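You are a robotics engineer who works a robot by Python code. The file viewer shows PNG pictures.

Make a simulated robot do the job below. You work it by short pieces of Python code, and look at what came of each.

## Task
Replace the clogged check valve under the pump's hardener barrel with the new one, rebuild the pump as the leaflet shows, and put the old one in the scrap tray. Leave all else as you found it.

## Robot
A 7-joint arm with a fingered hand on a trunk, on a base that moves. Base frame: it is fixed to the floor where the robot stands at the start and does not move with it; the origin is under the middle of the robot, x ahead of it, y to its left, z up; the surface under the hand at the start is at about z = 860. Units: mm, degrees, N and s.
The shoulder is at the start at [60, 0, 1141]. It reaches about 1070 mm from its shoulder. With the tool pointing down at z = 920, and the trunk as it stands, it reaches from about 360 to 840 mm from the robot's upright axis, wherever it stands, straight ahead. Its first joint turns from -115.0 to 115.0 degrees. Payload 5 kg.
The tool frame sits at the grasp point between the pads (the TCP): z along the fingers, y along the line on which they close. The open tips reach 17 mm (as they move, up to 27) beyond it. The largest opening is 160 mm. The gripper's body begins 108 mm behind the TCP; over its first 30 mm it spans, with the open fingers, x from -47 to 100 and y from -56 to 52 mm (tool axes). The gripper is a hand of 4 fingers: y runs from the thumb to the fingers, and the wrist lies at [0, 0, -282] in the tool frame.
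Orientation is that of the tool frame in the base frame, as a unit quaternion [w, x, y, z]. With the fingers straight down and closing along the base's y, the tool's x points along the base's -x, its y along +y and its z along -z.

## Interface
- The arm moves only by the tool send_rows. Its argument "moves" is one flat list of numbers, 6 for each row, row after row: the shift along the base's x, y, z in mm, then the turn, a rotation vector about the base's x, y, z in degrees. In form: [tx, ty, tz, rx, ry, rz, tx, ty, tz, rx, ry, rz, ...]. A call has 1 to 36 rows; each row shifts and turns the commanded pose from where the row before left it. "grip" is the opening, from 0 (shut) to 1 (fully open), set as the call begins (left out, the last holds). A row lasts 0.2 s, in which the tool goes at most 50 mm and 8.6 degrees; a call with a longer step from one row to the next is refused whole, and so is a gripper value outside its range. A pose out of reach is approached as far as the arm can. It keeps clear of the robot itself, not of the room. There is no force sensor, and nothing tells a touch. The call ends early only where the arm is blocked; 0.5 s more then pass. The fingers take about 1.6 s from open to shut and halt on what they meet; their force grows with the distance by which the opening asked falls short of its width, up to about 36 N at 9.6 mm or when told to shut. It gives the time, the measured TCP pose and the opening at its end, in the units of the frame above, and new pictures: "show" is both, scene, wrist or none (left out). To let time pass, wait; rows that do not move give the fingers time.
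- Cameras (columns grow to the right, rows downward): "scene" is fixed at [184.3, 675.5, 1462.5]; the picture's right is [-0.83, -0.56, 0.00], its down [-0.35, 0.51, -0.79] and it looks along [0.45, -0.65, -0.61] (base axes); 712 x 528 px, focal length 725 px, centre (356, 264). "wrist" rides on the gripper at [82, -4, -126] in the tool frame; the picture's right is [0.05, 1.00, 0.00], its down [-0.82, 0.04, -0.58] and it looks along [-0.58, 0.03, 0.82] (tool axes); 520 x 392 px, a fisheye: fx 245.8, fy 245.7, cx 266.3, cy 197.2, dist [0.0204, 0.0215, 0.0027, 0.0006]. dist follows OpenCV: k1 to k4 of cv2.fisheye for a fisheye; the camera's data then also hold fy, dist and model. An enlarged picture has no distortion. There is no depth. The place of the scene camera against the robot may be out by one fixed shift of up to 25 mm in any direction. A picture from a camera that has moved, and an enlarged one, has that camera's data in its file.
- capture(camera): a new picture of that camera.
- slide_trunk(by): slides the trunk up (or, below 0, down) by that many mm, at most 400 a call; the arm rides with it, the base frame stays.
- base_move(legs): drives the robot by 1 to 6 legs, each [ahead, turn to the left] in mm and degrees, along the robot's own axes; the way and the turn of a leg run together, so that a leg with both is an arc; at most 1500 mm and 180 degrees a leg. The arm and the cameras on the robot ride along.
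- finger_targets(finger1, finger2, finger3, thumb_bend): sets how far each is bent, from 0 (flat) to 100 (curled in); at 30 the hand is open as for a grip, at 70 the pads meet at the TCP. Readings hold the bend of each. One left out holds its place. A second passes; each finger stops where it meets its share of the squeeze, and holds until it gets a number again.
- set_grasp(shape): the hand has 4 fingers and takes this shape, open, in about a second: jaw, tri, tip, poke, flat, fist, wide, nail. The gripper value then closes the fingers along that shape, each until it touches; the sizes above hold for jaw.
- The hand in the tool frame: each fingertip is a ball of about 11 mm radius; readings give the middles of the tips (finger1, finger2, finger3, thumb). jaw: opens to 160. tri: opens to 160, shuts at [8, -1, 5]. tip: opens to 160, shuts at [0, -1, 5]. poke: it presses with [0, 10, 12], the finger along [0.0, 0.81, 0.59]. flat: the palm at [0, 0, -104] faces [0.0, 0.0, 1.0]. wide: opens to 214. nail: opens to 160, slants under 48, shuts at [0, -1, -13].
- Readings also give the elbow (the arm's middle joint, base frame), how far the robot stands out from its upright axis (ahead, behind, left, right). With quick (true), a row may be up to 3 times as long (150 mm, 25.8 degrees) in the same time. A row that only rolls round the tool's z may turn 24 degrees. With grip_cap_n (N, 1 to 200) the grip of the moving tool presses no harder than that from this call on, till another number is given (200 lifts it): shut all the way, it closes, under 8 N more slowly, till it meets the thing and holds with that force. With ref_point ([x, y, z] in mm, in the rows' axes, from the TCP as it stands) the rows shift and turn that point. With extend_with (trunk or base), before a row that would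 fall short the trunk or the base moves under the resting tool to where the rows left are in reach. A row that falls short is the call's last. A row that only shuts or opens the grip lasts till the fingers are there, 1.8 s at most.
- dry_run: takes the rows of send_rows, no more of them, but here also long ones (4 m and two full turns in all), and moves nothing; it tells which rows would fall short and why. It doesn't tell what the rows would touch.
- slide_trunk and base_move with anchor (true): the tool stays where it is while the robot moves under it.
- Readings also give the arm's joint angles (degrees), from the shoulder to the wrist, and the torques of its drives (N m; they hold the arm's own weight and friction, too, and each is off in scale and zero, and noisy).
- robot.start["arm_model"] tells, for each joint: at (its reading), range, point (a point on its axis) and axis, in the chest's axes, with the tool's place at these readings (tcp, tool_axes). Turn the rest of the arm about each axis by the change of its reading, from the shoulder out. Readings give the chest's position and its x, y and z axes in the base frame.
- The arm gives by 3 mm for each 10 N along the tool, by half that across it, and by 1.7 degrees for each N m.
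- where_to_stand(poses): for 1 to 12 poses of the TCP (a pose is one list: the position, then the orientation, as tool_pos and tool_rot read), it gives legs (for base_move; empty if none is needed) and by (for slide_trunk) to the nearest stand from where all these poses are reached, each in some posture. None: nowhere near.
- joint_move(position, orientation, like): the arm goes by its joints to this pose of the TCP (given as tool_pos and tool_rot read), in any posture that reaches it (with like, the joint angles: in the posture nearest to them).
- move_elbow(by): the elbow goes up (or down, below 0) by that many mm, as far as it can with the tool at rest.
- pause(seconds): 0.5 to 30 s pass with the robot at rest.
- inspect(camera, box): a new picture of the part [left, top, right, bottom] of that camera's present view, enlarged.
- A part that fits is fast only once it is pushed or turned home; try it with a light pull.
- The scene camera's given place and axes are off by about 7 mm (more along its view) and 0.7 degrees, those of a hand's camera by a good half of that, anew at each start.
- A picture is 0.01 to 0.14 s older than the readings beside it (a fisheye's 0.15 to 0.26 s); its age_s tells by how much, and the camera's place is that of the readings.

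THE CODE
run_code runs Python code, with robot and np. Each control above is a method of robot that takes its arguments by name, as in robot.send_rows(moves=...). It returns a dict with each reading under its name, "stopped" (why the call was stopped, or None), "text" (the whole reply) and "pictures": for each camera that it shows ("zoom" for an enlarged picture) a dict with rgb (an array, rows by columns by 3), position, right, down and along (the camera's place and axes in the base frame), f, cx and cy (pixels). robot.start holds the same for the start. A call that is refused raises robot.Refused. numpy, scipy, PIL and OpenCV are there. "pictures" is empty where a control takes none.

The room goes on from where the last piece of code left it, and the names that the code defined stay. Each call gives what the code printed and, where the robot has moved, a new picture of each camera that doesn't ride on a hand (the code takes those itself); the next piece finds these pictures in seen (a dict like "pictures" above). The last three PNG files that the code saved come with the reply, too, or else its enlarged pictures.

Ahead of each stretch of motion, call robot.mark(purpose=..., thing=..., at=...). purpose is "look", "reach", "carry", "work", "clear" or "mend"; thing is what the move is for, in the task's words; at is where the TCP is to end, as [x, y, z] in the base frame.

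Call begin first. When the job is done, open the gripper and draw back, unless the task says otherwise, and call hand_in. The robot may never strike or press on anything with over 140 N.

Request:
begin()

```text
The code runs in /workdir/runs/start0.
time: 0.0
tool_pos: [504.7, -204.8, 1083.1]
tool_rot: [-0.001, 0.0, 1.0, 0.0]
finger_gap: 159.9
shape: jaw
bend: [30.0, 30.0, 30.0, 30.0]
fingertips: [[29.2, 90.8, 7.2], [-0.2, 90.3, 7.2], [-29.9, 89.8, 6.6], [0.0, -92.0, 4.2]]
joint angles: [22.0, 12.5, -3.0, 104.7, -19.9, 74.0, -135.9]
joint torques: [-0.9, -17.85, 0.73, -12.99, 0.16, 0.45, -0.24]
elbow: [173.7, -48.1, 1510.2]
trunk travel left (down, up): [-750.0, 240.0]
robot x, y, heading: [1.1, 0.7, -0.1]
stands out: [572.0, 302.0, 345.0, 345.0]
chest position: [0.1, 0.4, 1142.4]
chest axes: [[1.0, 0.0, 0.0], [0.0, 1.0, 0.0], [0.0, 0.0, 1.0]]
at 0 s; pictures: scene
```

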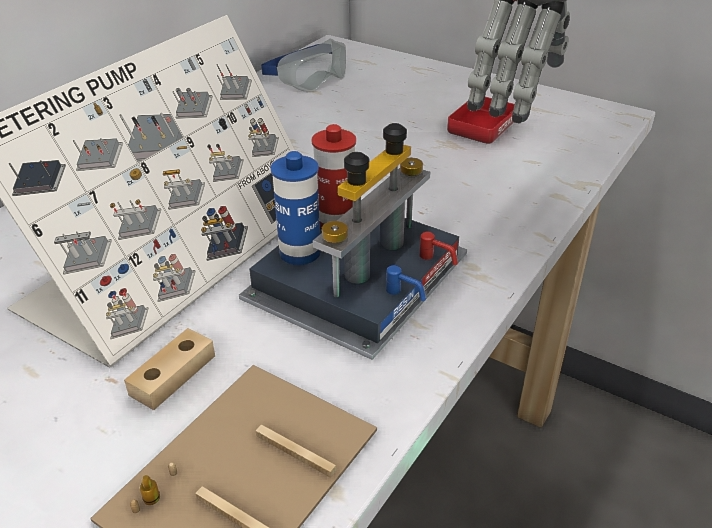

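```python
from PIL import Image
import cv2
print(robot.start.keys())
print(robot.start['arm_model'])
print({k:(v if k!='rgb' else v.shape) for k,v in robot.start['pictures']['scene'].items()})
def save(p,name):
    Image.fromarray(np.asarray(p['rgb']).astype(np.uint8)).save(name)
def zoom(cam,box,name):
    r=robot.inspect(camera=cam,box=box)
    p=r['pictures']['zoom']; save(p,name); return p
z1=zoom('scene',[0,10,300,370],'z1.png')
z2=zoom('scene',[230,100,480,370],'z2.png')
w=robot.capture(camera='wrist')
save(w['pictures']['wrist'],'w0.png')
print(z1['rgb'].shape, w['text'])
```

```text
dict_keys(['stopped', 'text', 'time', 'tool_pos', 'tool_rot', 'finger_gap', 'shape', 'bend', 'fingertips', 'joint angles', 'joint torques', 'elbow', 'trunk travel left (down, up)', 'robot x, y, heading', 'stands out', 'chest position', 'chest axes', 'pictures', 'arm_model'])
{'at': [22.01, 12.49, -3.0, 104.74, -19.92, 73.96, -135.91], 'range': [[-112.0, 112.0], [-18.0, 155.0], [-147.0, 147.0], [2.0, 147.0], [-164.0, 164.0], [-164.0, 164.0], [-172.0, 172.0]], 'point': [[60.0, 0.0, -99.9], [60.0, 0.0, 0.1], [83.2, -9.4, 113.4], [172.5, -47.7, 369.3], [290.2, -102.7, 346.9], [505.2, -204.3, 224.7], [505.2, -204.3, 154.7]], 'axis': [[0.0, 0.0, -1.0], [0.3748, 0.9271, 0.0], [0.2004, -0.081, 0.9764], [0.4217, 0.9067, -0.0113], [0.8042, -0.3797, -0.4572], [0.622, 0.6024, -0.5003], [0.0, -0.0002, -1.0]], 'slides': [False, False, False, False, False, False, False], 'tcp': [505.2, -204.3, -57.0], 'tool_axes': [[-1.0, 0.0, 0.0], [0.0, 1.0, -0.0002], [0.0, -0.0002, -1.0]]}
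{'position': array([ 184.3,  675.5, 1462.5]), 'right': array([-0.8262, -0.5633,  0.    ]), 'down': array([-0.3453,  0.5065, -0.7901]), 'along': array([ 0.4451, -0.6528, -0.613 ]), 'f': 725.3, 'cx': 356.0, 'cy': 264.0, 'age_s': 0.076, 'rgb': (528, 712, 3)}
(528, 712, 3) taken
at 0 s; pictures: z1.png, z2.png, w0.png
```

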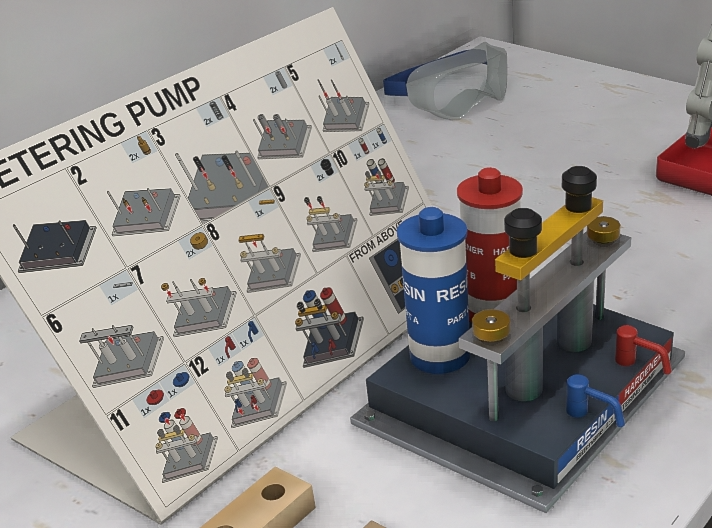

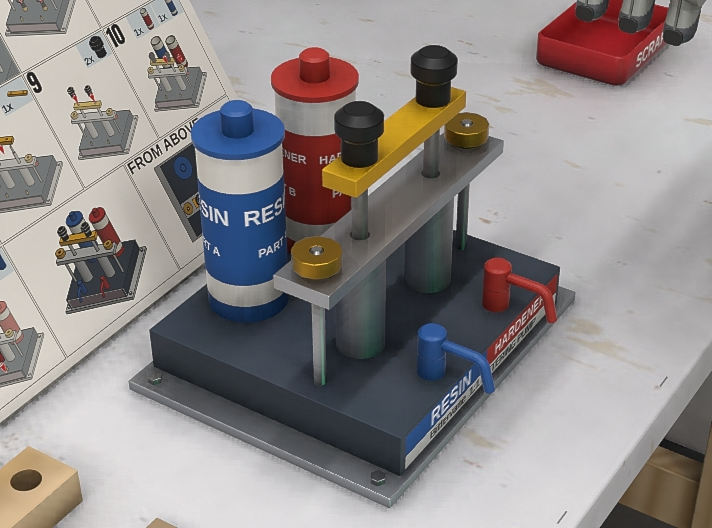

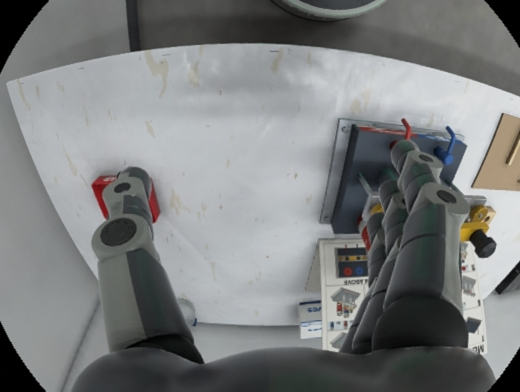

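```python
z1=zoom('scene',[0,110,130,210],'z1.png')
z2=zoom('scene',[115,60,235,170],'z2.png')
z3=zoom('scene',[175,25,295,115],'z3.png')
```

```text
at 0 s; pictures: z1.png, z2.png, z3.png
```

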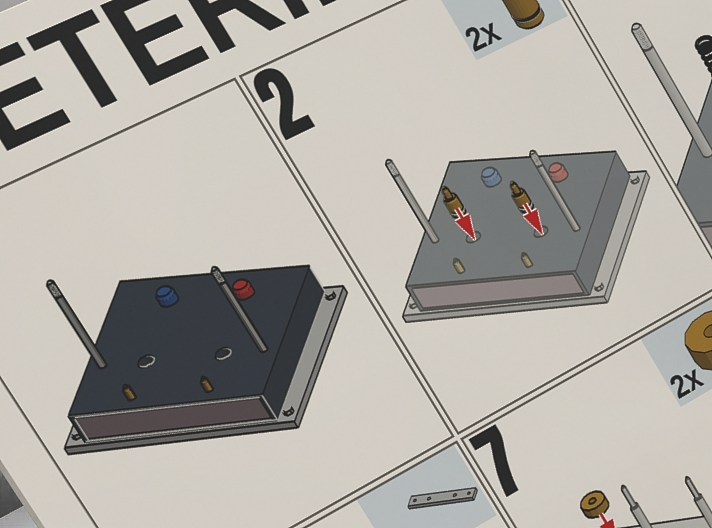

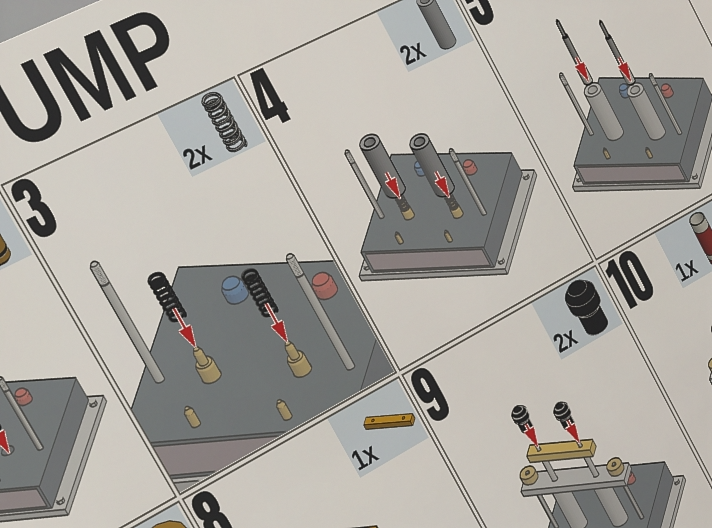

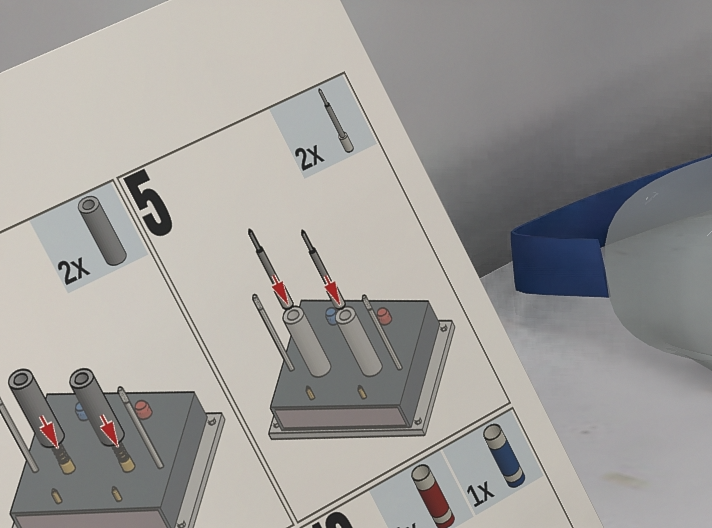

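```python
z1=zoom('scene',[45,165,175,280],'z1.png')
z2=zoom('scene',[150,110,270,215],'z2.png')
z3=zoom('scene',[185,165,305,270],'z3.png')
```

```text
at 0 s; pictures: z1.png, z2.png, z3.png
```

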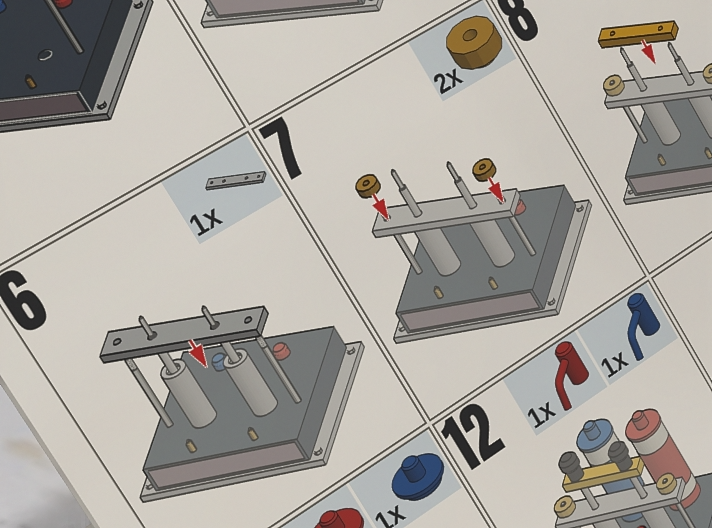

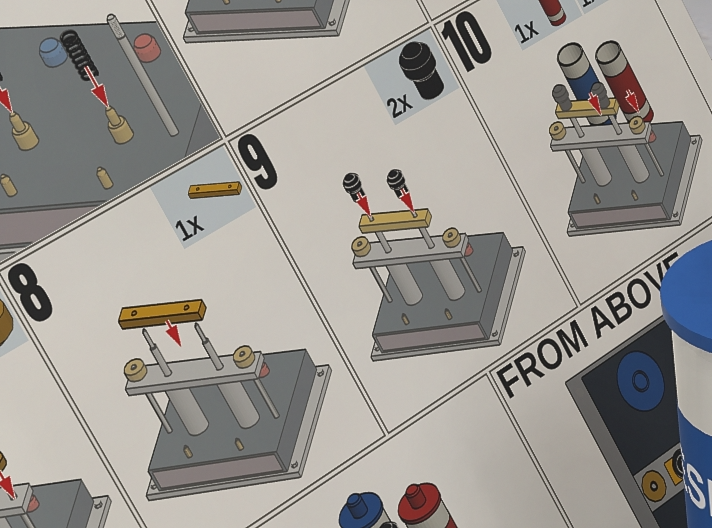

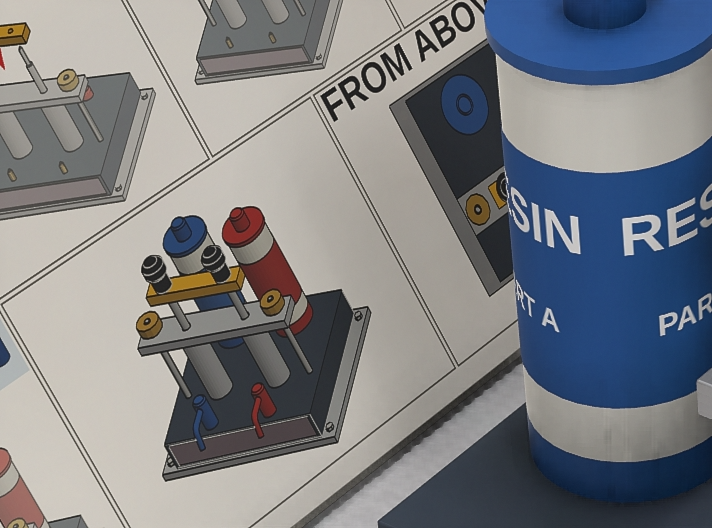

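```python
z1=zoom('scene',[70,230,220,350],'z1.png')
z2=zoom('scene',[80,320,390,528],'z2.png')
z3=zoom('scene',[105,445,215,528],'z3.png')
```

```text
at 0 s; pictures: z1.png, z2.png, z3.png
```

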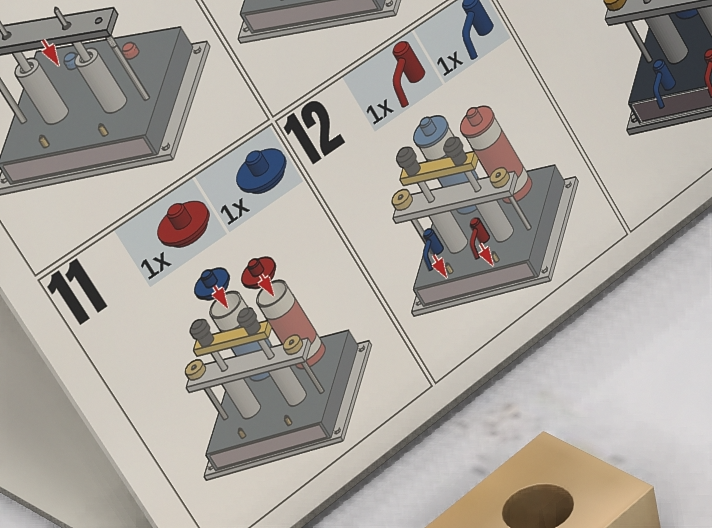

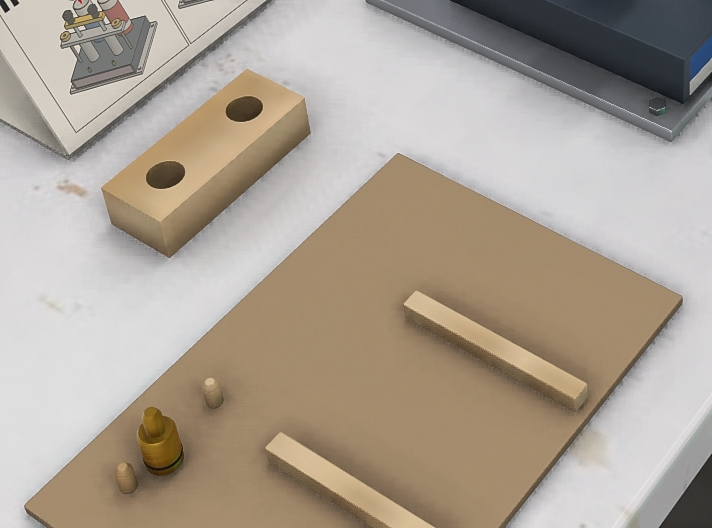

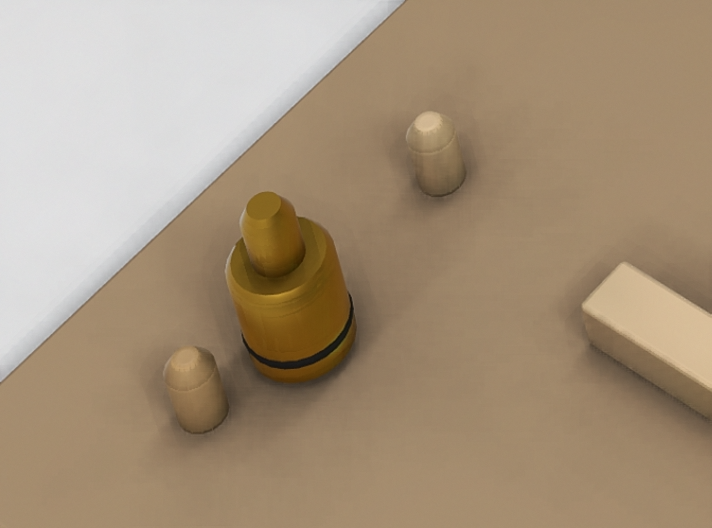

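```python
zA=zoom('scene',[310,110,440,215],'z1.png')
zB=zoom('scene',[300,190,440,305],'z2.png')
zC=zoom('scene',[440,0,600,150],'z3.png')
for z in (zA,zB,zC): print({k:v for k,v in z.items() if k!='rgb'})
print({k:v for k,v in w['pictures']['wrist'].items() if k!='rgb'})
```

```text
{'position': array([ 184.3,  675.5, 1462.5]), 'right': array([-0.8262, -0.5633,  0.    ]), 'down': array([-0.3453,  0.5065, -0.7901]), 'along': array([ 0.4451, -0.6528, -0.613 ]), 'f': 3647.4, 'cx': 260.5, 'cy': 774.4, 'age_s': 0.076}
{'position': array([ 184.3,  675.5, 1462.5]), 'right': array([-0.8262, -0.5633,  0.    ]), 'down': array([-0.3453,  0.5065, -0.7901]), 'along': array([ 0.4451, -0.6528, -0.613 ]), 'f': 3330.2, 'cx': 291.7, 'cy': 339.8, 'age_s': 0.076}
{'position': array([ 184.3,  675.5, 1462.5]), 'right': array([-0.8262, -0.5633,  0.    ]), 'down': array([-0.3453,  0.5065, -0.7901]), 'along': array([ 0.4451, -0.6528, -0.613 ]), 'f': 2553.2, 'cx': -221.3, 'cy': 929.3, 'age_s': 0.076}
{'position': array([ 423.8, -208.8, 1209.5]), 'right': array([-0.0503,  0.9988, -0.0015]), 'down': array([0.8153, 0.042 , 0.5775]), 'along': array([ 0.5768,  0.0279, -0.8164]), 'f': 245.8, 'cx': 266.3, 'cy': 197.2, 'fy': 245.7, 'dist': array([0.0204, 0.0215, 0.0027, 0.0006]), 'model': 'fisheye', 'age_s': 0.194}
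at 0 s; pictures: z1.png, z2.png, z3.png
```

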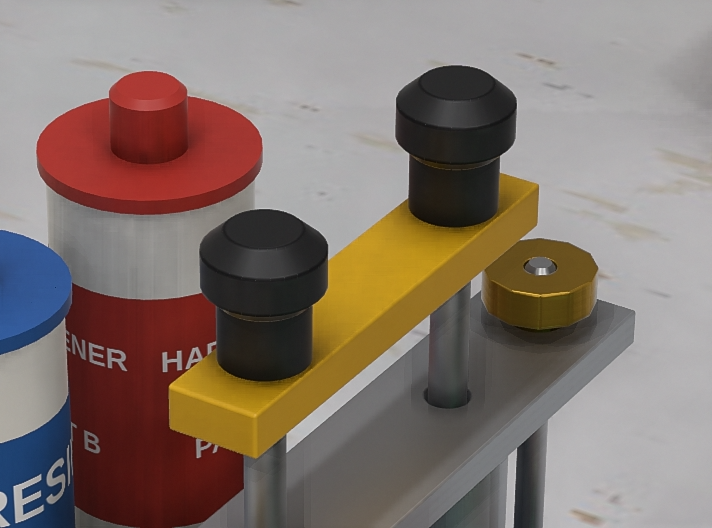

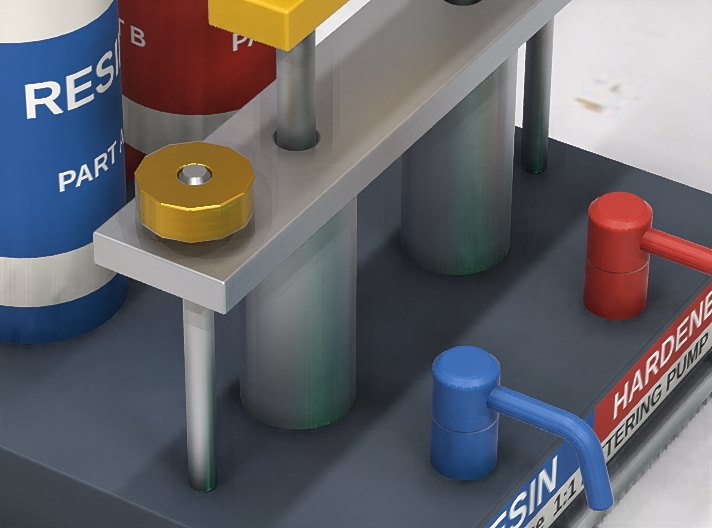

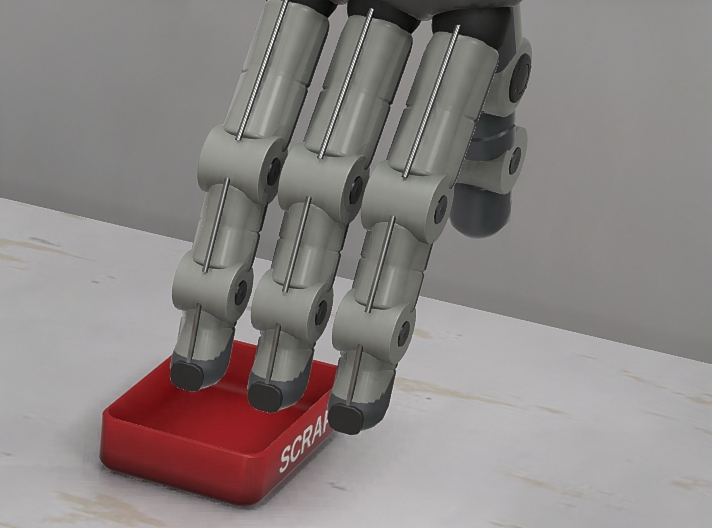

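```python
from scipy.spatial.transform import Rotation as Rot
from scipy.optimize import least_squares
def Rq(q): return Rot.from_quat([q[1],q[2],q[3],q[0]])
def proj(p,P):
    P=np.atleast_2d(np.array(P,float)); d=P-p['position']
    x=d@p['right'];y=d@p['down'];z=d@p['along']
    if p.get('model')=='fisheye':
        r=np.hypot(x,y); th=np.arctan2(r,z);k=p['dist']
        td=th*(1+k[0]*th**2+k[1]*th**4+k[2]*th**6+k[3]*th**8)
        s=td/np.maximum(r,1e-9)
        return np.c_[p['f']*x*s+p['cx'],p['fy']*y*s+p['cy']]
    return np.c_[p['f']*x/z+p['cx'],p['f']*y/z+p['cy']]
def ray(p,uv):
    u,v=uv
    if p.get('model')=='fisheye':
        a=(u-p['cx'])/p['f'];b=(v-p['cy'])/p['fy'];td=np.hypot(a,b);k=p['dist'];th=td
        for _ in range(30): th=td/(1+k[0]*th**2+k[1]*th**4+k[2]*th**6+k[3]*th**8)
        d=np.array([a/td*np.sin(th),b/td*np.sin(th),np.cos(th)])
    else:
        d=np.array([(u-p['cx'])/p['f'],(v-p['cy'])/p['f'],1])
    d=d[0]*p['right']+d[1]*p['down']+d[2]*p['along']
    return d/np.linalg.norm(d)
def hit(p,uv,z):
    d=ray(p,uv); return p['position']+d*(z-p['position'][2])/d[2]
def tri(obs):
    A=np.zeros((3,3));b=np.zeros(3)
    for p,uv in obs:
        d=ray(p,uv);M=np.eye(3)-np.outer(d,d);A+=M;b+=M@p['position']
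    X=np.linalg.solve(A,b)
    return X,[round(float(np.linalg.norm(np.cross(X-p['position'],ray(p,uv)))),1) for p,uv in obs]
np.set_printoptions(precision=1,suppress=True)
s=robot.start
tips=np.array(s['tool_pos'])+Rq(s['tool_rot']).apply(s['fingertips'])
print(tips,proj(zC,tips))
S0=s['pictures']['scene']
for n,uv in dict(mat1=(254,366),mat2=(377,429),pumpc1=(373,359),pumpc2=(239,298),pumpc3=(467,254),valve=(151,497),tedge1=(654,112),tedge2=(368,527),leaf=(110,364),tray=(491,142)).items():
    print(n,hit(S0,uv,860))
W0=w['pictures']['wrist']
wz1=zoom('wrist',[310,100,520,260],'z1.png')
wz2=zoom('wrist',[60,140,200,250],'z2.png')
print({k:v for k,v in wz1.items() if k!='rgb'})
```

```text
[[ 475.5 -114.  1076. ]
 [ 504.9 -114.5 1075.9]
 [ 534.6 -115.  1076.4]
 [ 504.7 -296.8 1078.9]] [[369.7 364.7]
 [292.4 343.7]
 [216.7 321.4]
 [492.3 172.7]]
mat1 [610.9 257.5 860. ]
mat2 [444.7 254.5 860. ]
pumpc1 [504.3 171.2 860. ]
pumpc2 [705.4 176.7 860. ]
pumpc3 [507.9 -71.  860. ]
valve [578.9 445.5 860. ]
tedge1 [ 424.  -658.2  860. ]
tedge2 [389.4 355.  860. ]
leaf [749.9 348.4 860. ]
tray [ 622.8 -382.2  860. ]
{'position': array([ 423.8, -208.8, 1209.5]), 'right': array([-0.1,  1. , -0. ]), 'down': array([0.8, 0. , 0.6]), 'along': array([ 0.6,  0. , -0.8]), 'f': 359.5, 'cx': -64.9, 'cy': 302.4, 'age_s': 0.194}
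at 0 s; pictures: z1.png, z2.png
```

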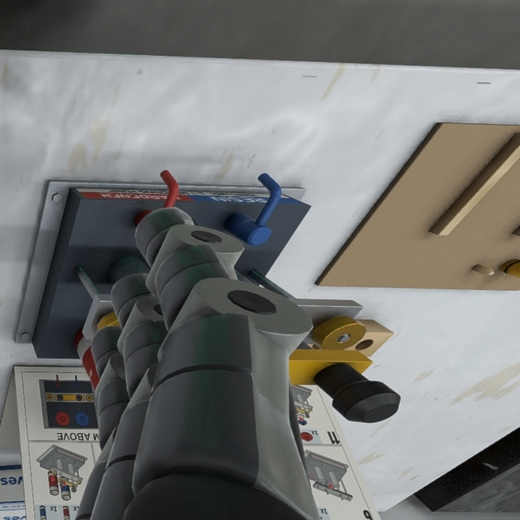

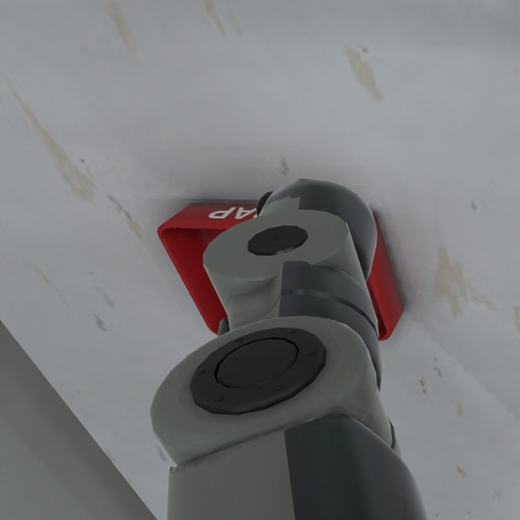

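```python
zM=zoom('scene',[230,340,400,480],'z1.png')
zP=zoom('scene',[350,230,490,370],'z2.png')
wz3=zoom('wrist',[430,180,510,270],'z3.png')
```

```text
at 0 s; pictures: z1.png, z2.png, z3.png
```

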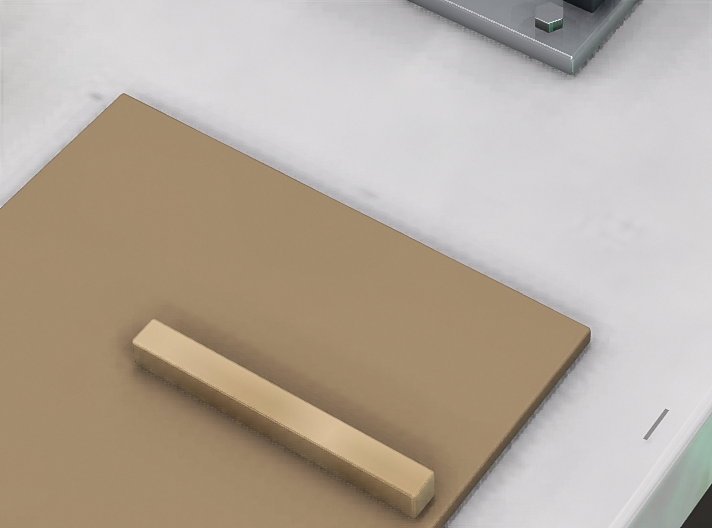

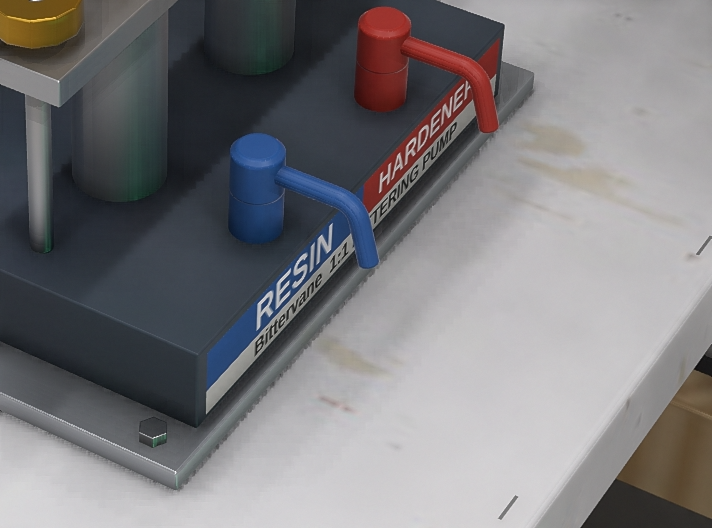

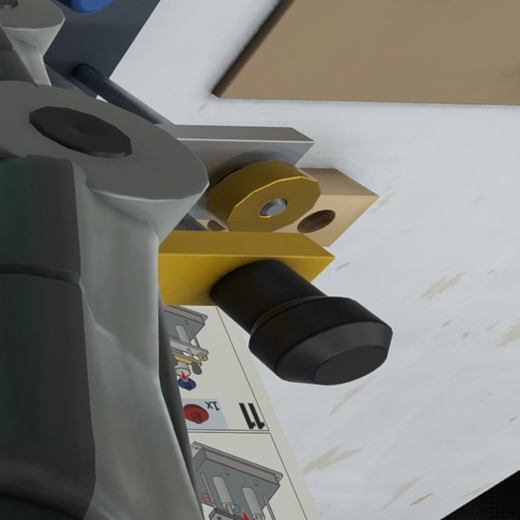

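```python
for p,uv in [(zM,(656,424)),(zP,(508,508)),(zP,(704,246)),(wz1,(309,76)),(wz1,(483,83))]: print(hit(p,uv,860))
CAL={'scene':np.zeros(6),'wrist':np.zeros(6)}
def kind(p): return 'scene' if np.linalg.norm(p['position']-S0['position'])<1e-3 else 'wrist'
def corr(p,c=None):
    c=(c or CAL)[kind(p)]
    R=np.c_[p['right'],p['down'],p['along']]
    U,_,Vt=np.linalg.svd(R);R=U@Vt
    R2=R@Rot.from_rotvec(np.radians(c[3:])).as_matrix()
    q=dict(p);q['position']=p['position']+R@c[:3];q['right'],q['down'],q['along']=R2.T
    return q
OBS={}   # name -> list of (pic,uv)
KNOWN=[] # (pic,uv,P,sigma_mm)
ZK={}    # name -> (z,sigma)
def add(n,p,uv): OBS.setdefault(n,[]).append(({k:v for k,v in p.items() if k!='rgb'},uv))
def bundle(verbose=True):
    global CAL,PTS
    names=[n for n in OBS if len(OBS[n])>1]
    X0=[tri([(corr(p),uv) for p,uv in OBS[n]])[0] for n in names]
    def res(x):
        c={'scene':x[:6],'wrist':x[6:12]};r=[x[:3]/14,x[3:6]/0.6,x[6:9]/3.5,x[9:12]/0.4]
        for i,n in enumerate(names):
            P=x[12+3*i:15+3*i]
            for p,uv in OBS[n]:
                q=corr(p,c);d=P-q['position'];L=np.linalg.norm(d)
                r.append(np.cross(d,ray(q,uv))/(0.3+L*0.0012))
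            if n in ZK: r.append([(P[2]-ZK[n][0])/ZK[n][1]])
        for p,uv,P,sg in KNOWN:
            q=corr(p,c);r.append(np.cross(np.array(P)-q['position'],ray(q,uv))/sg)
        return np.concatenate(r)
    sol=least_squares(res,np.r_[CAL['scene'],CAL['wrist'],np.ravel(X0)],loss='soft_l1')
    x=sol.x;CAL={'scene':x[:6],'wrist':x[6:12]}
    PTS={n:x[12+3*i:15+3*i] for i,n in enumerate(names)}
    if verbose:
        print({k:np.round(v,2).tolist() for k,v in CAL.items()},sol.cost)
        for n in names: print(n,PTS[n],[round(float(np.linalg.norm(np.cross(PTS[n]-corr(p)['position'],ray(corr(p),uv)))),1) for p,uv in OBS[n]])
add('mat1',zM,(123,94));add('mat1',wz3,(219,98))
add('mat2',zM,(591,328));add('mat2',wz1,(441,123))
add('studL',zB,(194,171));add('studL',wz3,(276,208))
add('knobL',zA,(263,229));add('knobL',wz3,(351,365))
add('spoutB',zB,(466,362));add('spoutB',wz1,(259,236))
add('yokeLf',zA,(258,422));add('yokeLf',wz3,(335,256))
add('plateLf',zB,(225,283));add('plateLf',wz3,(314,142))
add('baseRf',zP,(534,72));add('baseRf',wz1,(50,181))
for t,uv in zip(tips,[(357,402),(278,380),(202,358),(481,207)]): KNOWN.append((zC,uv,t,2.0))
bundle()
```

```text
[413.7 269.7 860. ]
[416.3 122.4 860. ]
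[419.2 -25.1 860. ]
[427.1  98.9 860. ]
[424.6 246.2 860. ]
{'scene': [4.47, -8.39, 2.55, 0.32, 0.01, 0.08], 'wrist': [-0.37, -1.84, -1.01, 0.14, 0.01, -0.05]} 1.3072109310065971
mat1 [620.8 239.7 860.4] [0.1, 0.0]
mat2 [451.7 235.6 860.3] [0.1, 0.1]
studL [588.5 116.9 997. ] [0.5, 0.2]
knobL [ 589.4   71.5 1068.4] [0.5, 0.1]
spoutB [536.2  69.2 929.1] [0.4, 0.1]
yokeLf [ 577.3   92.6 1034.1] [0.8, 0.3]
plateLf [568.8 132.7 980.9] [0.3, 0.1]
baseRf [517.3 -96.6 866.3] [0.5, 0.1]
at 0 s; pictures: none, as the robot has not moved
```

```python
add('scr1',zM,(656,424));add('scr1',wz1,(483,83))
add('scr2',zP,(508,508));add('scr2',wz1,(309,76))
bundle()
def H(p,uv,z): return hit(corr(p),uv,z)
def HX(p,uv,x,ax=0):
    q=corr(p);d=ray(q,uv);return q['position']+d*(x-q['position'][ax])/d[ax]
def size(p,px,P):
    q=corr(p);return px*((np.array(P)-q['position'])@q['along'])/q['f']
print('knobR',H(zA,(456,83),1068.4)); print('studR',H(zA,(539,263),997))
print('knob dia',size(zA,128,[589,71,1058]),'neck',size(zA,96,[589,71,1040]),'nut dia',size(zB,120,[588,117,990]))
for n,uv in dict(a=(169,385),b=(258,422),c=(539,184),d=(501,172)).items(): print('yoke',n,H(zA,uv,1034))
print('yoke bot',HX(zA,(258,459),577.3))
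for n,uv in dict(a=(94,232),b=(225,283)).items(): print('plate',n,H(zB,uv,981))
print('plate',H(zA,(635,311),981),'bot',HX(zB,(225,313),568.8))
print('rod base',HX(zB,(202,484),588.5),HX(zB,(535,169),590))
print('barrel dia',size(zB,116,[589,71,910]),'rod dia',size(zB,38,[589,71,990]),'tie',size(zB,30,[588,117,950]))
print('nut top',HX(zB,(195,176),588.5))
print('lidR top',H(zA,(148,85),1040))
zV=zoom('scene',[105,445,215,528],'z1.png')
zW=zoom('scene',[115,320,235,415],'z2.png')
zR=zoom('scene',[260,110,400,270],'z3.png')
```

```text
{'scene': [4.15, -8.29, 3.61, 0.34, 0.04, 0.08], 'wrist': [-0.48, -1.86, -1.38, 0.14, 0.04, -0.06]} 1.415227128944988
mat1 [620.4 239.6 861. ] [0.1, 0.1]
mat2 [451.4 235.5 860.8] [0.1, 0.1]
studL [588.3 117.  997.3] [0.5, 0.2]
knobL [ 589.2   71.7 1068.6] [0.4, 0.1]
spoutB [536.   69.2 929.4] [0.5, 0.2]
yokeLf [ 577.1   92.7 1034.4] [0.8, 0.3]
plateLf [568.6 132.8 981.2] [0.2, 0.1]
baseRf [517.1 -96.6 866.6] [0.4, 0.1]
scr1 [420.8 250.3 856.2] [0.1, 0.1]
scr2 [423.4 100.6 857.2] [0.3, 0.1]
knobR [ 591.8  -13.7 1068.4]
studR [593.1 -61.  997. ]
knob dia 28.76883576388055 neck 21.86479317386343 nut dia 29.92636538324114
yoke a [ 601.9   91.3 1034. ]
yoke b [ 576.3   93.  1034. ]
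yoke c [ 581.1  -37.5 1034. ]
yoke d [ 592.1  -37.6 1034. ]
yoke bot [ 577.3   91.6 1023.1]
plate a [608.  133.6 981. ]
plate b [568.5 132.7 981. ]
plate [573.1 -78.1 981. ] bot [568.8 132.5 971.5]
rod base [588.5 116.8 896.3] [590.  -58.2 897.9]
barrel dia 31.690764320255056 rod dia 9.826210316824987 tie 7.700767777586579
nut top [588.5 116.8 996. ]
lidR top [ 685.2  -17.1 1040. ]
at 0 s; pictures: z1.png, z2.png, z3.png
```

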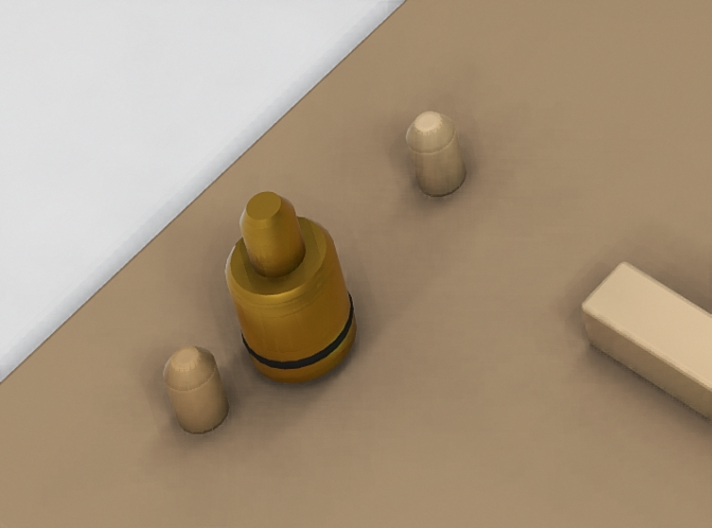

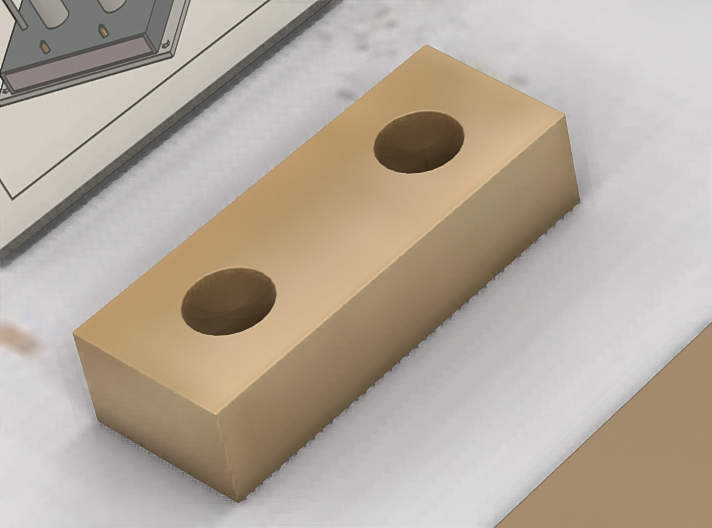

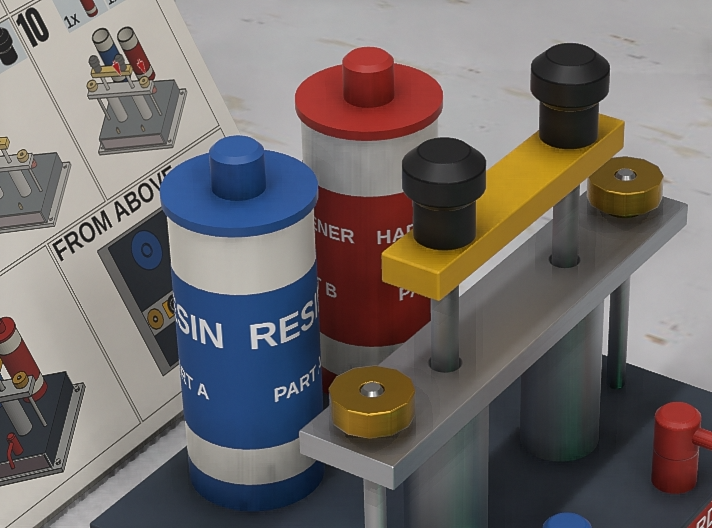

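```python
z1=zoom('scene',[95,190,165,240],'z1.png')
z2=zoom('scene',[205,35,265,100],'z2.png')
z3=zoom('scene',[115,100,185,160],'z3.png')
print('resB base',H(zR,(255,476),897),'resB dia',size(zR,140,[665,70,950]))
P=H(zR,(255,476),897)
print('lid B top',HX(zR,(238,186),P[0]),'nub',HX(zR,(237,148),P[0]),'lid dia',size(zR,158,[665,70,1030]))
print('lid R',HX(zR,(369,95),P[0]+2.3),HX(zR,(368,57),P[0]+2.3))
print('valve base',H(zV,(303,338),861),'dia',size(zV,110,[590,430,870]))
Pv=H(zV,(303,338),861)
print('valve shoulder',HX(zV,(279,254),Pv[0]),'top',HX(zV,(263,205),Pv[0]),'stem dia',size(zV,58,[590,430,890]))
for uv,uv2 in [((441,176),(428,122)),((203,412),(188,356))]:
    Pp=H(zV,uv,861);print('peg',Pp,HX(zV,uv2,Pp[0]),size(zV,50,Pp))
b0=H(zW,(239,502),857);bt=HX(zW,(217,414),b0[0]);print('block',b0,bt)
for uv in [(419,142),(228,301),(565,114),(427,45),(73,335)]: print(H(zW,uv,bt[2]))
print('hole dia',size(zW,92,[690,290,887]))
r0=H(zM,(417,517),861);rt=HX(zM,(414,497),r0[0]);print('rail',r0,rt)
for uv in [(433,473),(153,320),(133,343)]: print(H(zM,uv,rt[2]))
print('rail2',H(zV,(624,263),rt[2]),H(zV,(583,308),rt[2]))
print('mat3',H(S0,(91,519),861))
for uv in [(104,410),(249,457),(175,354)]: print('tray',H(zC,uv,885))
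print(H(zC,(250,506),857))
```

```text
resB base [677.2  76.2 897. ] resB dia 53.813954158548164
lid B top [ 677.2   76.  1028.8] nub [ 677.2   75.2 1044.2] lid dia 57.52086979296812
lid R [ 679.5   -9.4 1028.1] [ 679.5   -9.2 1044.4]
valve base [584.4 431.5 861. ] dia 16.66380093649694
valve shoulder [584.4 431.5 881.9] top [584.4 431.8 894.2] stem dia 8.63345473543902
peg [588.5 398.7 861. ] [588.5 398.6 874.5] 7.848820635851693
peg [587.2 448.9 861. ] [587.2 448.5 874.6] 7.4858035640657015
block [668.1 350.6 857. ] [668.1 350.5 882.3]
[689.7 274.2 882.3]
[688.7 328.3 882.3]
[670.4 250.9 882.3]
[709.6 251.7 882.3]
[707.1 352.  882.3]
hole dia 18.831931862662078
rail [455.  314.4 861. ] [455.  315.4 870.6]
[455.3 306.5 870.6]
[549.5 308.4 870.6]
[548.8 317.7 870.6]
rail2 [547.6 398.6 870.6] [547.2 407.9 870.6]
mat3 [614.7 479.6 861. ]
tray [ 720.  -414.3  885. ]
tray [ 635.9 -408.5  885. ]
tray [ 720.7 -494.2  885. ]
[ 633.7 -412.2  857. ]
at 0 s; pictures: z1.png, z2.png, z3.png
```

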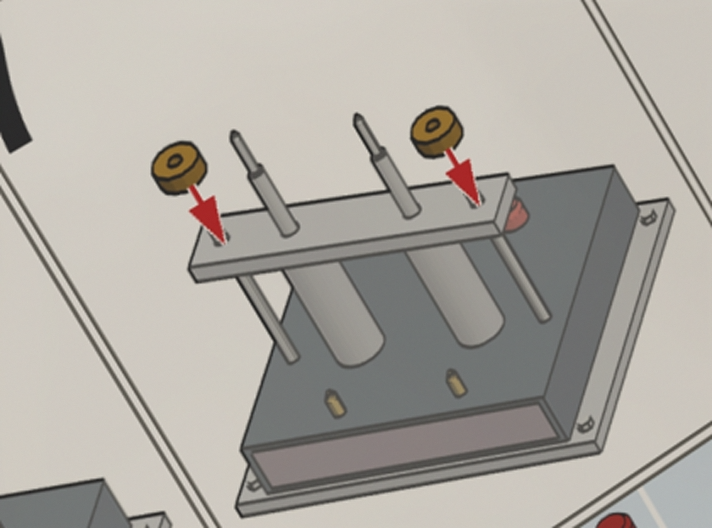

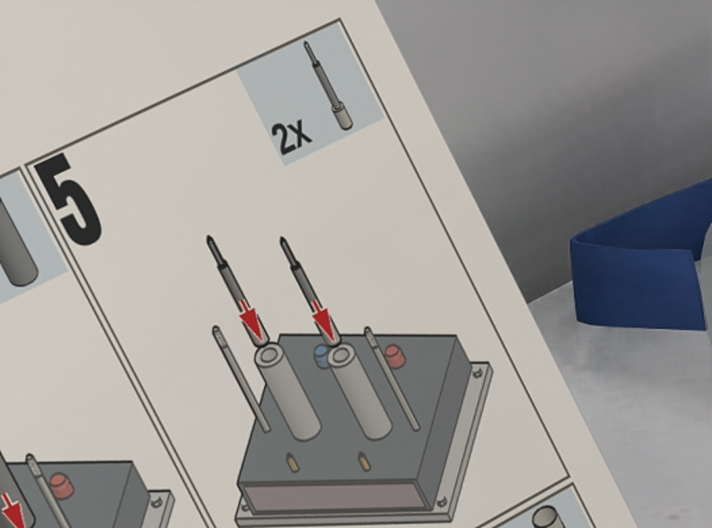

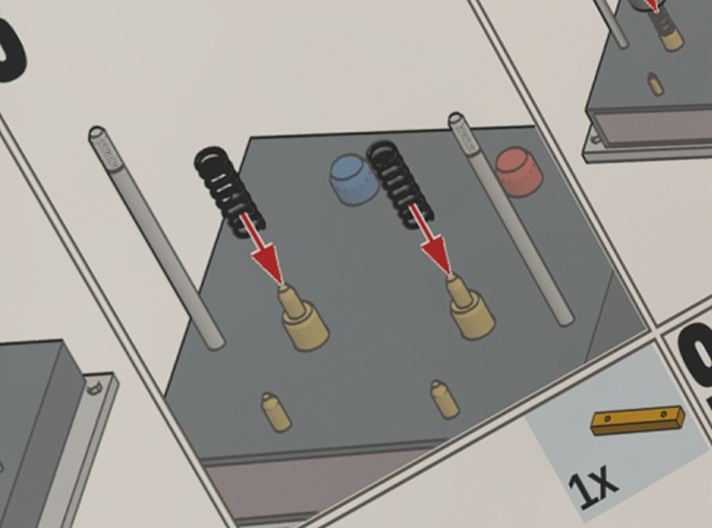

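```python
AM=robot.start['arm_model']
def FK(q):
    R=np.eye(3);t=np.zeros(3);pts=[]
    for i in range(7):
        a=np.array(AM['axis'][i]);a/=np.linalg.norm(a);p=np.array(AM['point'][i])
        pts.append(R@p+t)
        Ri=Rot.from_rotvec(a*np.radians(q[i]-AM['at'][i])).as_matrix()
        t=t+R@(p-Ri@p);R=R@Ri
    return R@np.array(AM['tcp'])+t+np.array([0,0,1141.]),R@np.array(AM['tool_axes']).T,np.array(pts)+[0,0,1141]
R0=Rot.from_matrix(np.diag([-1,1,-1.]))
def Ryaw(y): return Rot.from_euler('z',y,degrees=True)*R0
def quat(R):
    q=R.as_quat();return [float(q[3]),float(q[0]),float(q[1]),float(q[2])]
def IK(P,R,q0,w=0.02):
    def f(q):
        p,r,_=FK(q)
        return np.r_[p-P,300*Rot.from_matrix(r@R.as_matrix().T).as_rotvec(),w*10*(q[2]-q0[2])]
    s=least_squares(f,q0);return s.x,np.linalg.norm(s.fun[:6])
q0=np.array(AM['at'])
for P in ([590,28,1070],[590,28,976],[592,-14,910],[500,357,876],[500,357,1080],[690,274,1000],[678,-452,920]):
    print(P)
    for y in (0,90):
        for qq in (q0,np.array([0,20,0,100,20,-74,0.])):
            q,e=IK(np.array(P,float),Ryaw(y),qq);print('  ',y,np.round(q),round(e,1))
r=robot.dry_run(moves=[85,230,40,0,0,0, 0,0,0,0,0,90]);print(r['text'])
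```

```text
[590, 28, 1070]
   0 [  -5.   19.   -3.   98.  -20.   74. -109.] 0.0
   0 [  -3.   19.   -0.   98. -159.  -74.  114.] 0.0
   90 [  -5.   19.   -3.   98.  -20.   74. -199.] 0.0
   90 [  -3.   19.   -0.   98. -159.  -74.   24.] 0.0
[590, 28, 976]
   0 [  -5.   25.   -3.  104.  -14.   60. -104.] 0.0
   0 [  -3.   25.   -0.  104. -164.  -60.  109.] 0.0
   90 [  -5.   25.   -3.  104.  -14.   60. -194.] 0.0
   90 [  -3.   25.    0.  104. -164.  -60.   19.] 0.0
[592, -14, 910]
   0 [  -1.   31.   -3.  106.  -11.   50. -107.] 0.0
   0 [   2.   31.   -0.  106. -167.  -50.  102.] 0.0
   90 [  -1.   31.   -3.  106.  -11.   50. -197.] 0.0
   90 [   2.   31.    0.  106. -167.  -50.   12.] 0.0
[500, 357, 876]
   0 [-41.  38.  -3.  99. -10.  50. -66.] 0.0
   0 [-39.  38.  -0.  99. -13.  50. -64.] 0.0
   90 [ -41.   38.   -3.   99.  -10.   50. -156.] 0.0
   90 [ -39.   38.    0.   99. -167.  -50.   52.] 0.0
[500, 357, 1080]
   0 [-41.  23.  -3.  90. -21.  79. -74.] 0.0
   0 [-39.  23.  -0.  90. -22.  79. -73.] 0.0
   90 [ -41.   23.   -3.   90.  -21.   79. -164.] 0.0
   90 [ -39.   23.    0.   90. -158.  -79.   61.] 0.0
[690, 274, 1000]
   0 [-25.  46.  -3.  65. -21.  82. -91.] 0.0
   0 [-24.  46.  -0.  65. -24.  82. -90.] 0.0
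   90 [ -25.   46.   -3.   65.  -21.   82. -181.] 0.0
   90 [ -23.   46.    0.   65. -156.  -82.   47.] 0.0
[678, -452, 920]
   0 [  35.   68.   -3.   35.  -25.   92. -155.] 0.0
   0 [  36.   68.    0.   35. -152.  -92.   81.] 0.0
   90 [  35.   68.   -3.   35.  -25.   92. -245.] 0.0
   90 [  36.   68.    0.   35. -152.  -92.   -9.] 0.0
every row is in reach
fingertips at the last pose, as now bent (base frame): [[500.0, -4.0, 1117.0], [500.0, 26.0, 1117.0], [500.0, 56.0, 1117.0], [682.0, 26.0, 1120.0]]
at 0 s; pictures: scene
```

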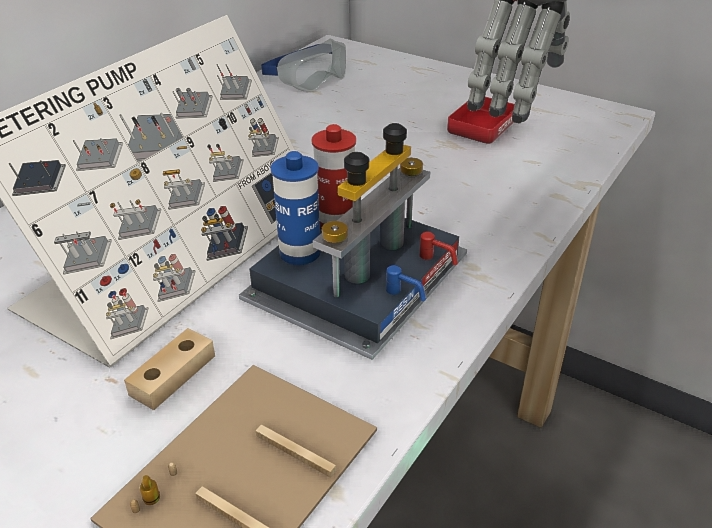

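```python
import math
def dry(path):
    P=np.array(robot.start['tool_pos']) if 'CUR' not in globals() else CUR['P'].copy()
    y=0 if 'CUR' not in globals() else CUR['yaw']
    mv=[]
    for p,yy in path:
        mv+=list(np.array(p,float)-P)+[0,0,yy-y];P=np.array(p,float);y=yy
    print(robot.dry_run(moves=[float(v) for v in mv])['text'])
dry([([590,28,1120],90),([590,28,976],90),([592,-14,910],90),([592,-14,1100],90),([500,357,1100],90),([500,357,876],90)])
dry([([590,28,1120],45),([592,-14,910],45),([592,-14,1100],45),([678,-452,930],0)])
```

```text
would fall short: row 4 (row 4: joint 7 at its end (1 is at the shoulder); short by 21.0 mm and 1.0 degrees; another posture of the arm reaches the last pose; with extend_with the robot looks for a place from which the rows are in reach)
fingertips at the last pose, as now bent (base frame): [[411.0, 327.0, 870.0], [411.0, 357.0, 870.0], [411.0, 387.0, 870.0], [593.0, 357.0, 873.0]]
every row is in reach
fingertips at the last pose, as now bent (base frame): [[649.0, -362.0, 924.0], [679.0, -362.0, 924.0], [709.0, -362.0, 924.0], [679.0, -544.0, 927.0]]
at 0 s; pictures: scene
```

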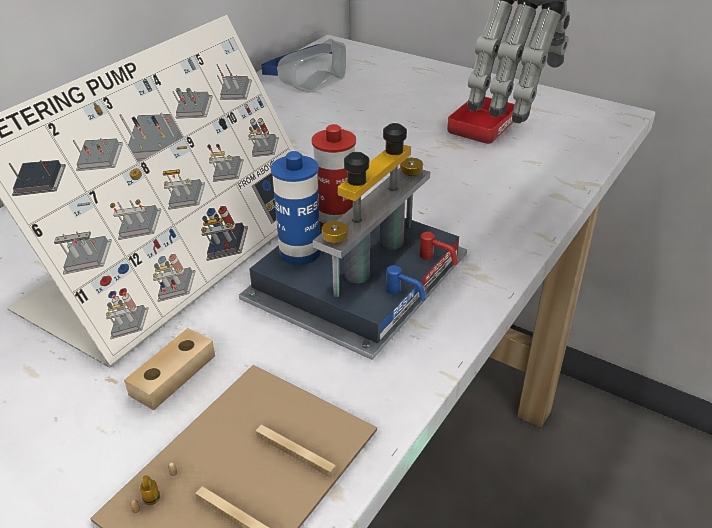

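```python
CUR={'P':np.array(robot.start['tool_pos'],float),'yaw':0.0}
LAST={}
def rep(r):
    global LAST
    LAST=r
    e=np.array(r['tool_pos'])-CUR['P']
    rv=np.degrees((Rq(r['tool_rot'])*Ryaw(CUR['yaw']).inv()).as_rotvec())
    print('t',r['time'],'stop',r['stopped'],'pos',r['tool_pos'],'err',e,'rot err',np.round(rv,2).tolist(),'gap',r['finger_gap'])
    print('   tips',r['fingertips'],'q',r['joint angles'],'tau',r['joint torques'])
    return r
def plan(wps,v=42,w=8,blend=25,v_end=None,v0=None):
    # wps: list of (pos,yaw); rounded polyline, eased at both ends
    pts=[np.r_[CUR['P'],CUR['yaw']]]+[np.r_[np.array(p,float),y] for p,y in wps]
    dense=[pts[0]]
    for i in range(1,len(pts)-1):
        a,b,c=pts[i-1],pts[i],pts[i+1]
        la=np.linalg.norm((b-a)[:3]);lc=np.linalg.norm((c-b)[:3])
        rr=min(blend,la/2,lc/2)
        p0=b+(a-b)*rr/max(la,1e-6);p2=b+(c-b)*rr/max(lc,1e-6)
        for t in np.linspace(0,1,9): dense.append((1-t)**2*p0+2*t*(1-t)*b+t*t*p2)
    dense.append(pts[-1]);dense=np.array(dense)
    d=np.diff(dense,axis=0)
    s=np.r_[0,np.cumsum(np.maximum(np.linalg.norm(d[:,:3],axis=1)/v,np.abs(d[:,3])/w)+1e-9)]
    L=s[-1]
    a0=(v0 or v*0.35)/v;a1=(v_end or v*0.25)/v
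    n=1
    while True:
        sp=np.array([min(1,a0*1.7**i,a1*1.7**(n-1-i)) for i in range(n)])
        if sp.sum()>=L: break
        n+=1
    ss=np.r_[0,np.cumsum(sp/sp.sum()*L)]
    out=np.c_[tuple(np.interp(ss,s,dense[:,k]) for k in range(4))]
    return np.diff(out,axis=0)
def send(rows,grip=None,cap=None,show=None,quiet=False):
    r=None
    for k in range(0,len(rows),36):
        ch=rows[k:k+36];mv=[]
        for a in ch: mv+=[float(a[0]),float(a[1]),float(a[2]),0.,0.,float(a[3])]
        kw={}
        if grip is not None and k==0: kw['grip']=float(grip)/160
        if cap is not None: kw['grip_cap_n']=cap
        if show and k+36>=len(rows): kw['show']=show
        r=robot.send_rows(moves=mv,**kw)
        CUR['P']=CUR['P']+np.sum(ch,axis=0)[:3];CUR['yaw']+=float(np.sum(ch,axis=0)[3])
        if r['stopped']:
            print('STOPPED',r['text']);rep(r);raise RuntimeError('stopped')
    if not quiet: rep(r)
    else: globals()['LAST']=r
    return r
def go(wps,grip=None,cap=None,show=None,quiet=False,**kw): return send(plan(wps,**kw),grip,cap,show,quiet)
def grip(g,cap=None,show=None): return send(np.zeros((1,4)),g,cap,show)
robot.mark(purpose='reach',thing='right (hardener) knob',at=[591.8,-13.7,1062])
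r=rep(robot.set_grasp(shape='tip'));print(r['bend'])
r=go([([520,-170,1125],0),([591.8,-13.7,1115],0)],grip=56,show='wrist')
print(r['bend'])
W1=r['pictures']['wrist'];save(W1,'z1.png')
a1=zoom('wrist',[170,90,370,290],'z2.png')
```

```text
t 0.9 stop None pos [504.7, -204.9, 1083.1] err [ 0.  -0.1  0. ] rot err [0.0, 0.11, 0.0] gap 159.9
   tips [[30.4, 122.0, -11.8], [-0.2, 90.3, 7.2], [-30.4, 122.2, -11.8], [-0.4, -92.9, 4.2]] q [22.0, 12.5, -3.0, 104.7, -19.9, 74.0, -135.9] tau [-0.45, -17.41, 0.83, -12.87, 0.33, 0.55, -0.29]
[3.0, 30.0, 3.0, 25.0]
t 3.2 stop None pos [592.3, -13.8, 1116.5] err [ 0.5 -0.1  1.5] rot err [-0.11, 0.11, 0.0] gap 55.3
   tips [[29.3, 124.2, -13.7], [0.3, 34.6, 5.3], [-29.9, 124.7, -14.4], [-0.4, -42.8, 3.8]] q [5.9, 17.1, 5.4, 93.7, -25.3, 82.2, -113.6] tau [0.28, -20.37, 2.28, -13.9, 0.38, 0.27, -0.23]
[2.0, 59.0, 2.0, 55.0]
at 3 s; pictures: scene, z1.png, z2.png
```

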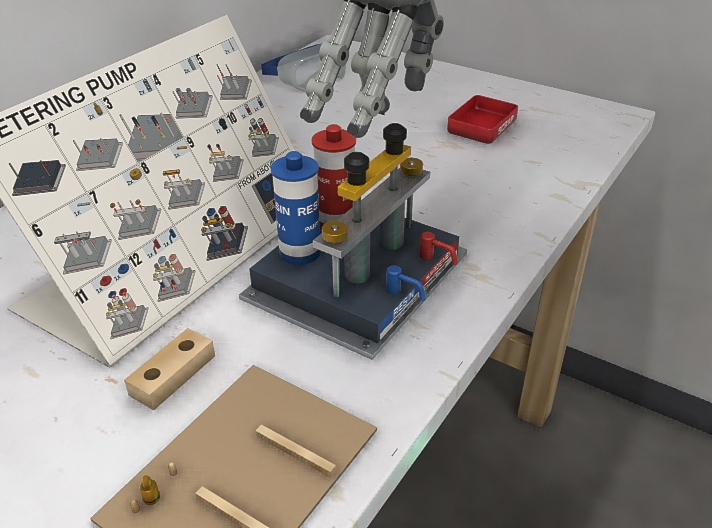

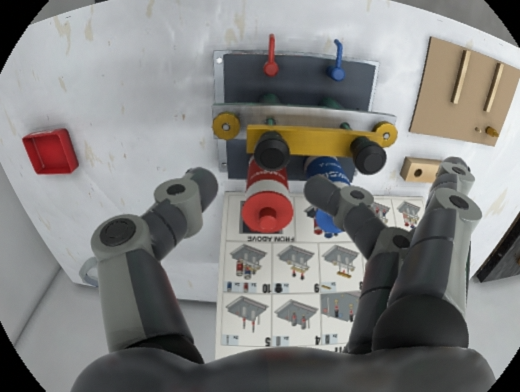

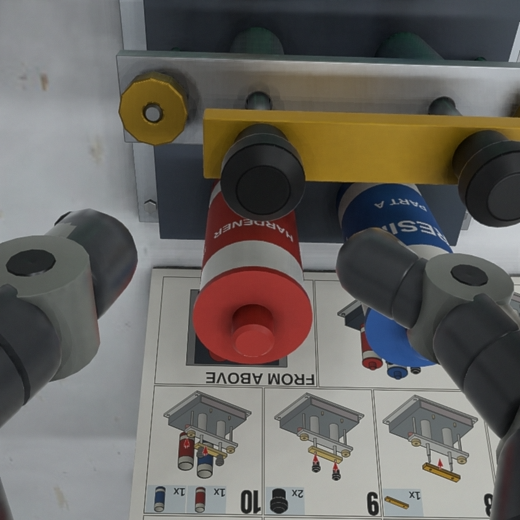

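```python
a2=zoom('wrist',[200,100,300,200],'z1.png')
a3=zoom('wrist',[320,95,420,195],'z2.png')
a4=zoom('wrist',[395,25,520,195],'z3.png')
```

```text
at 3 s; pictures: z1.png, z2.png, z3.png
```

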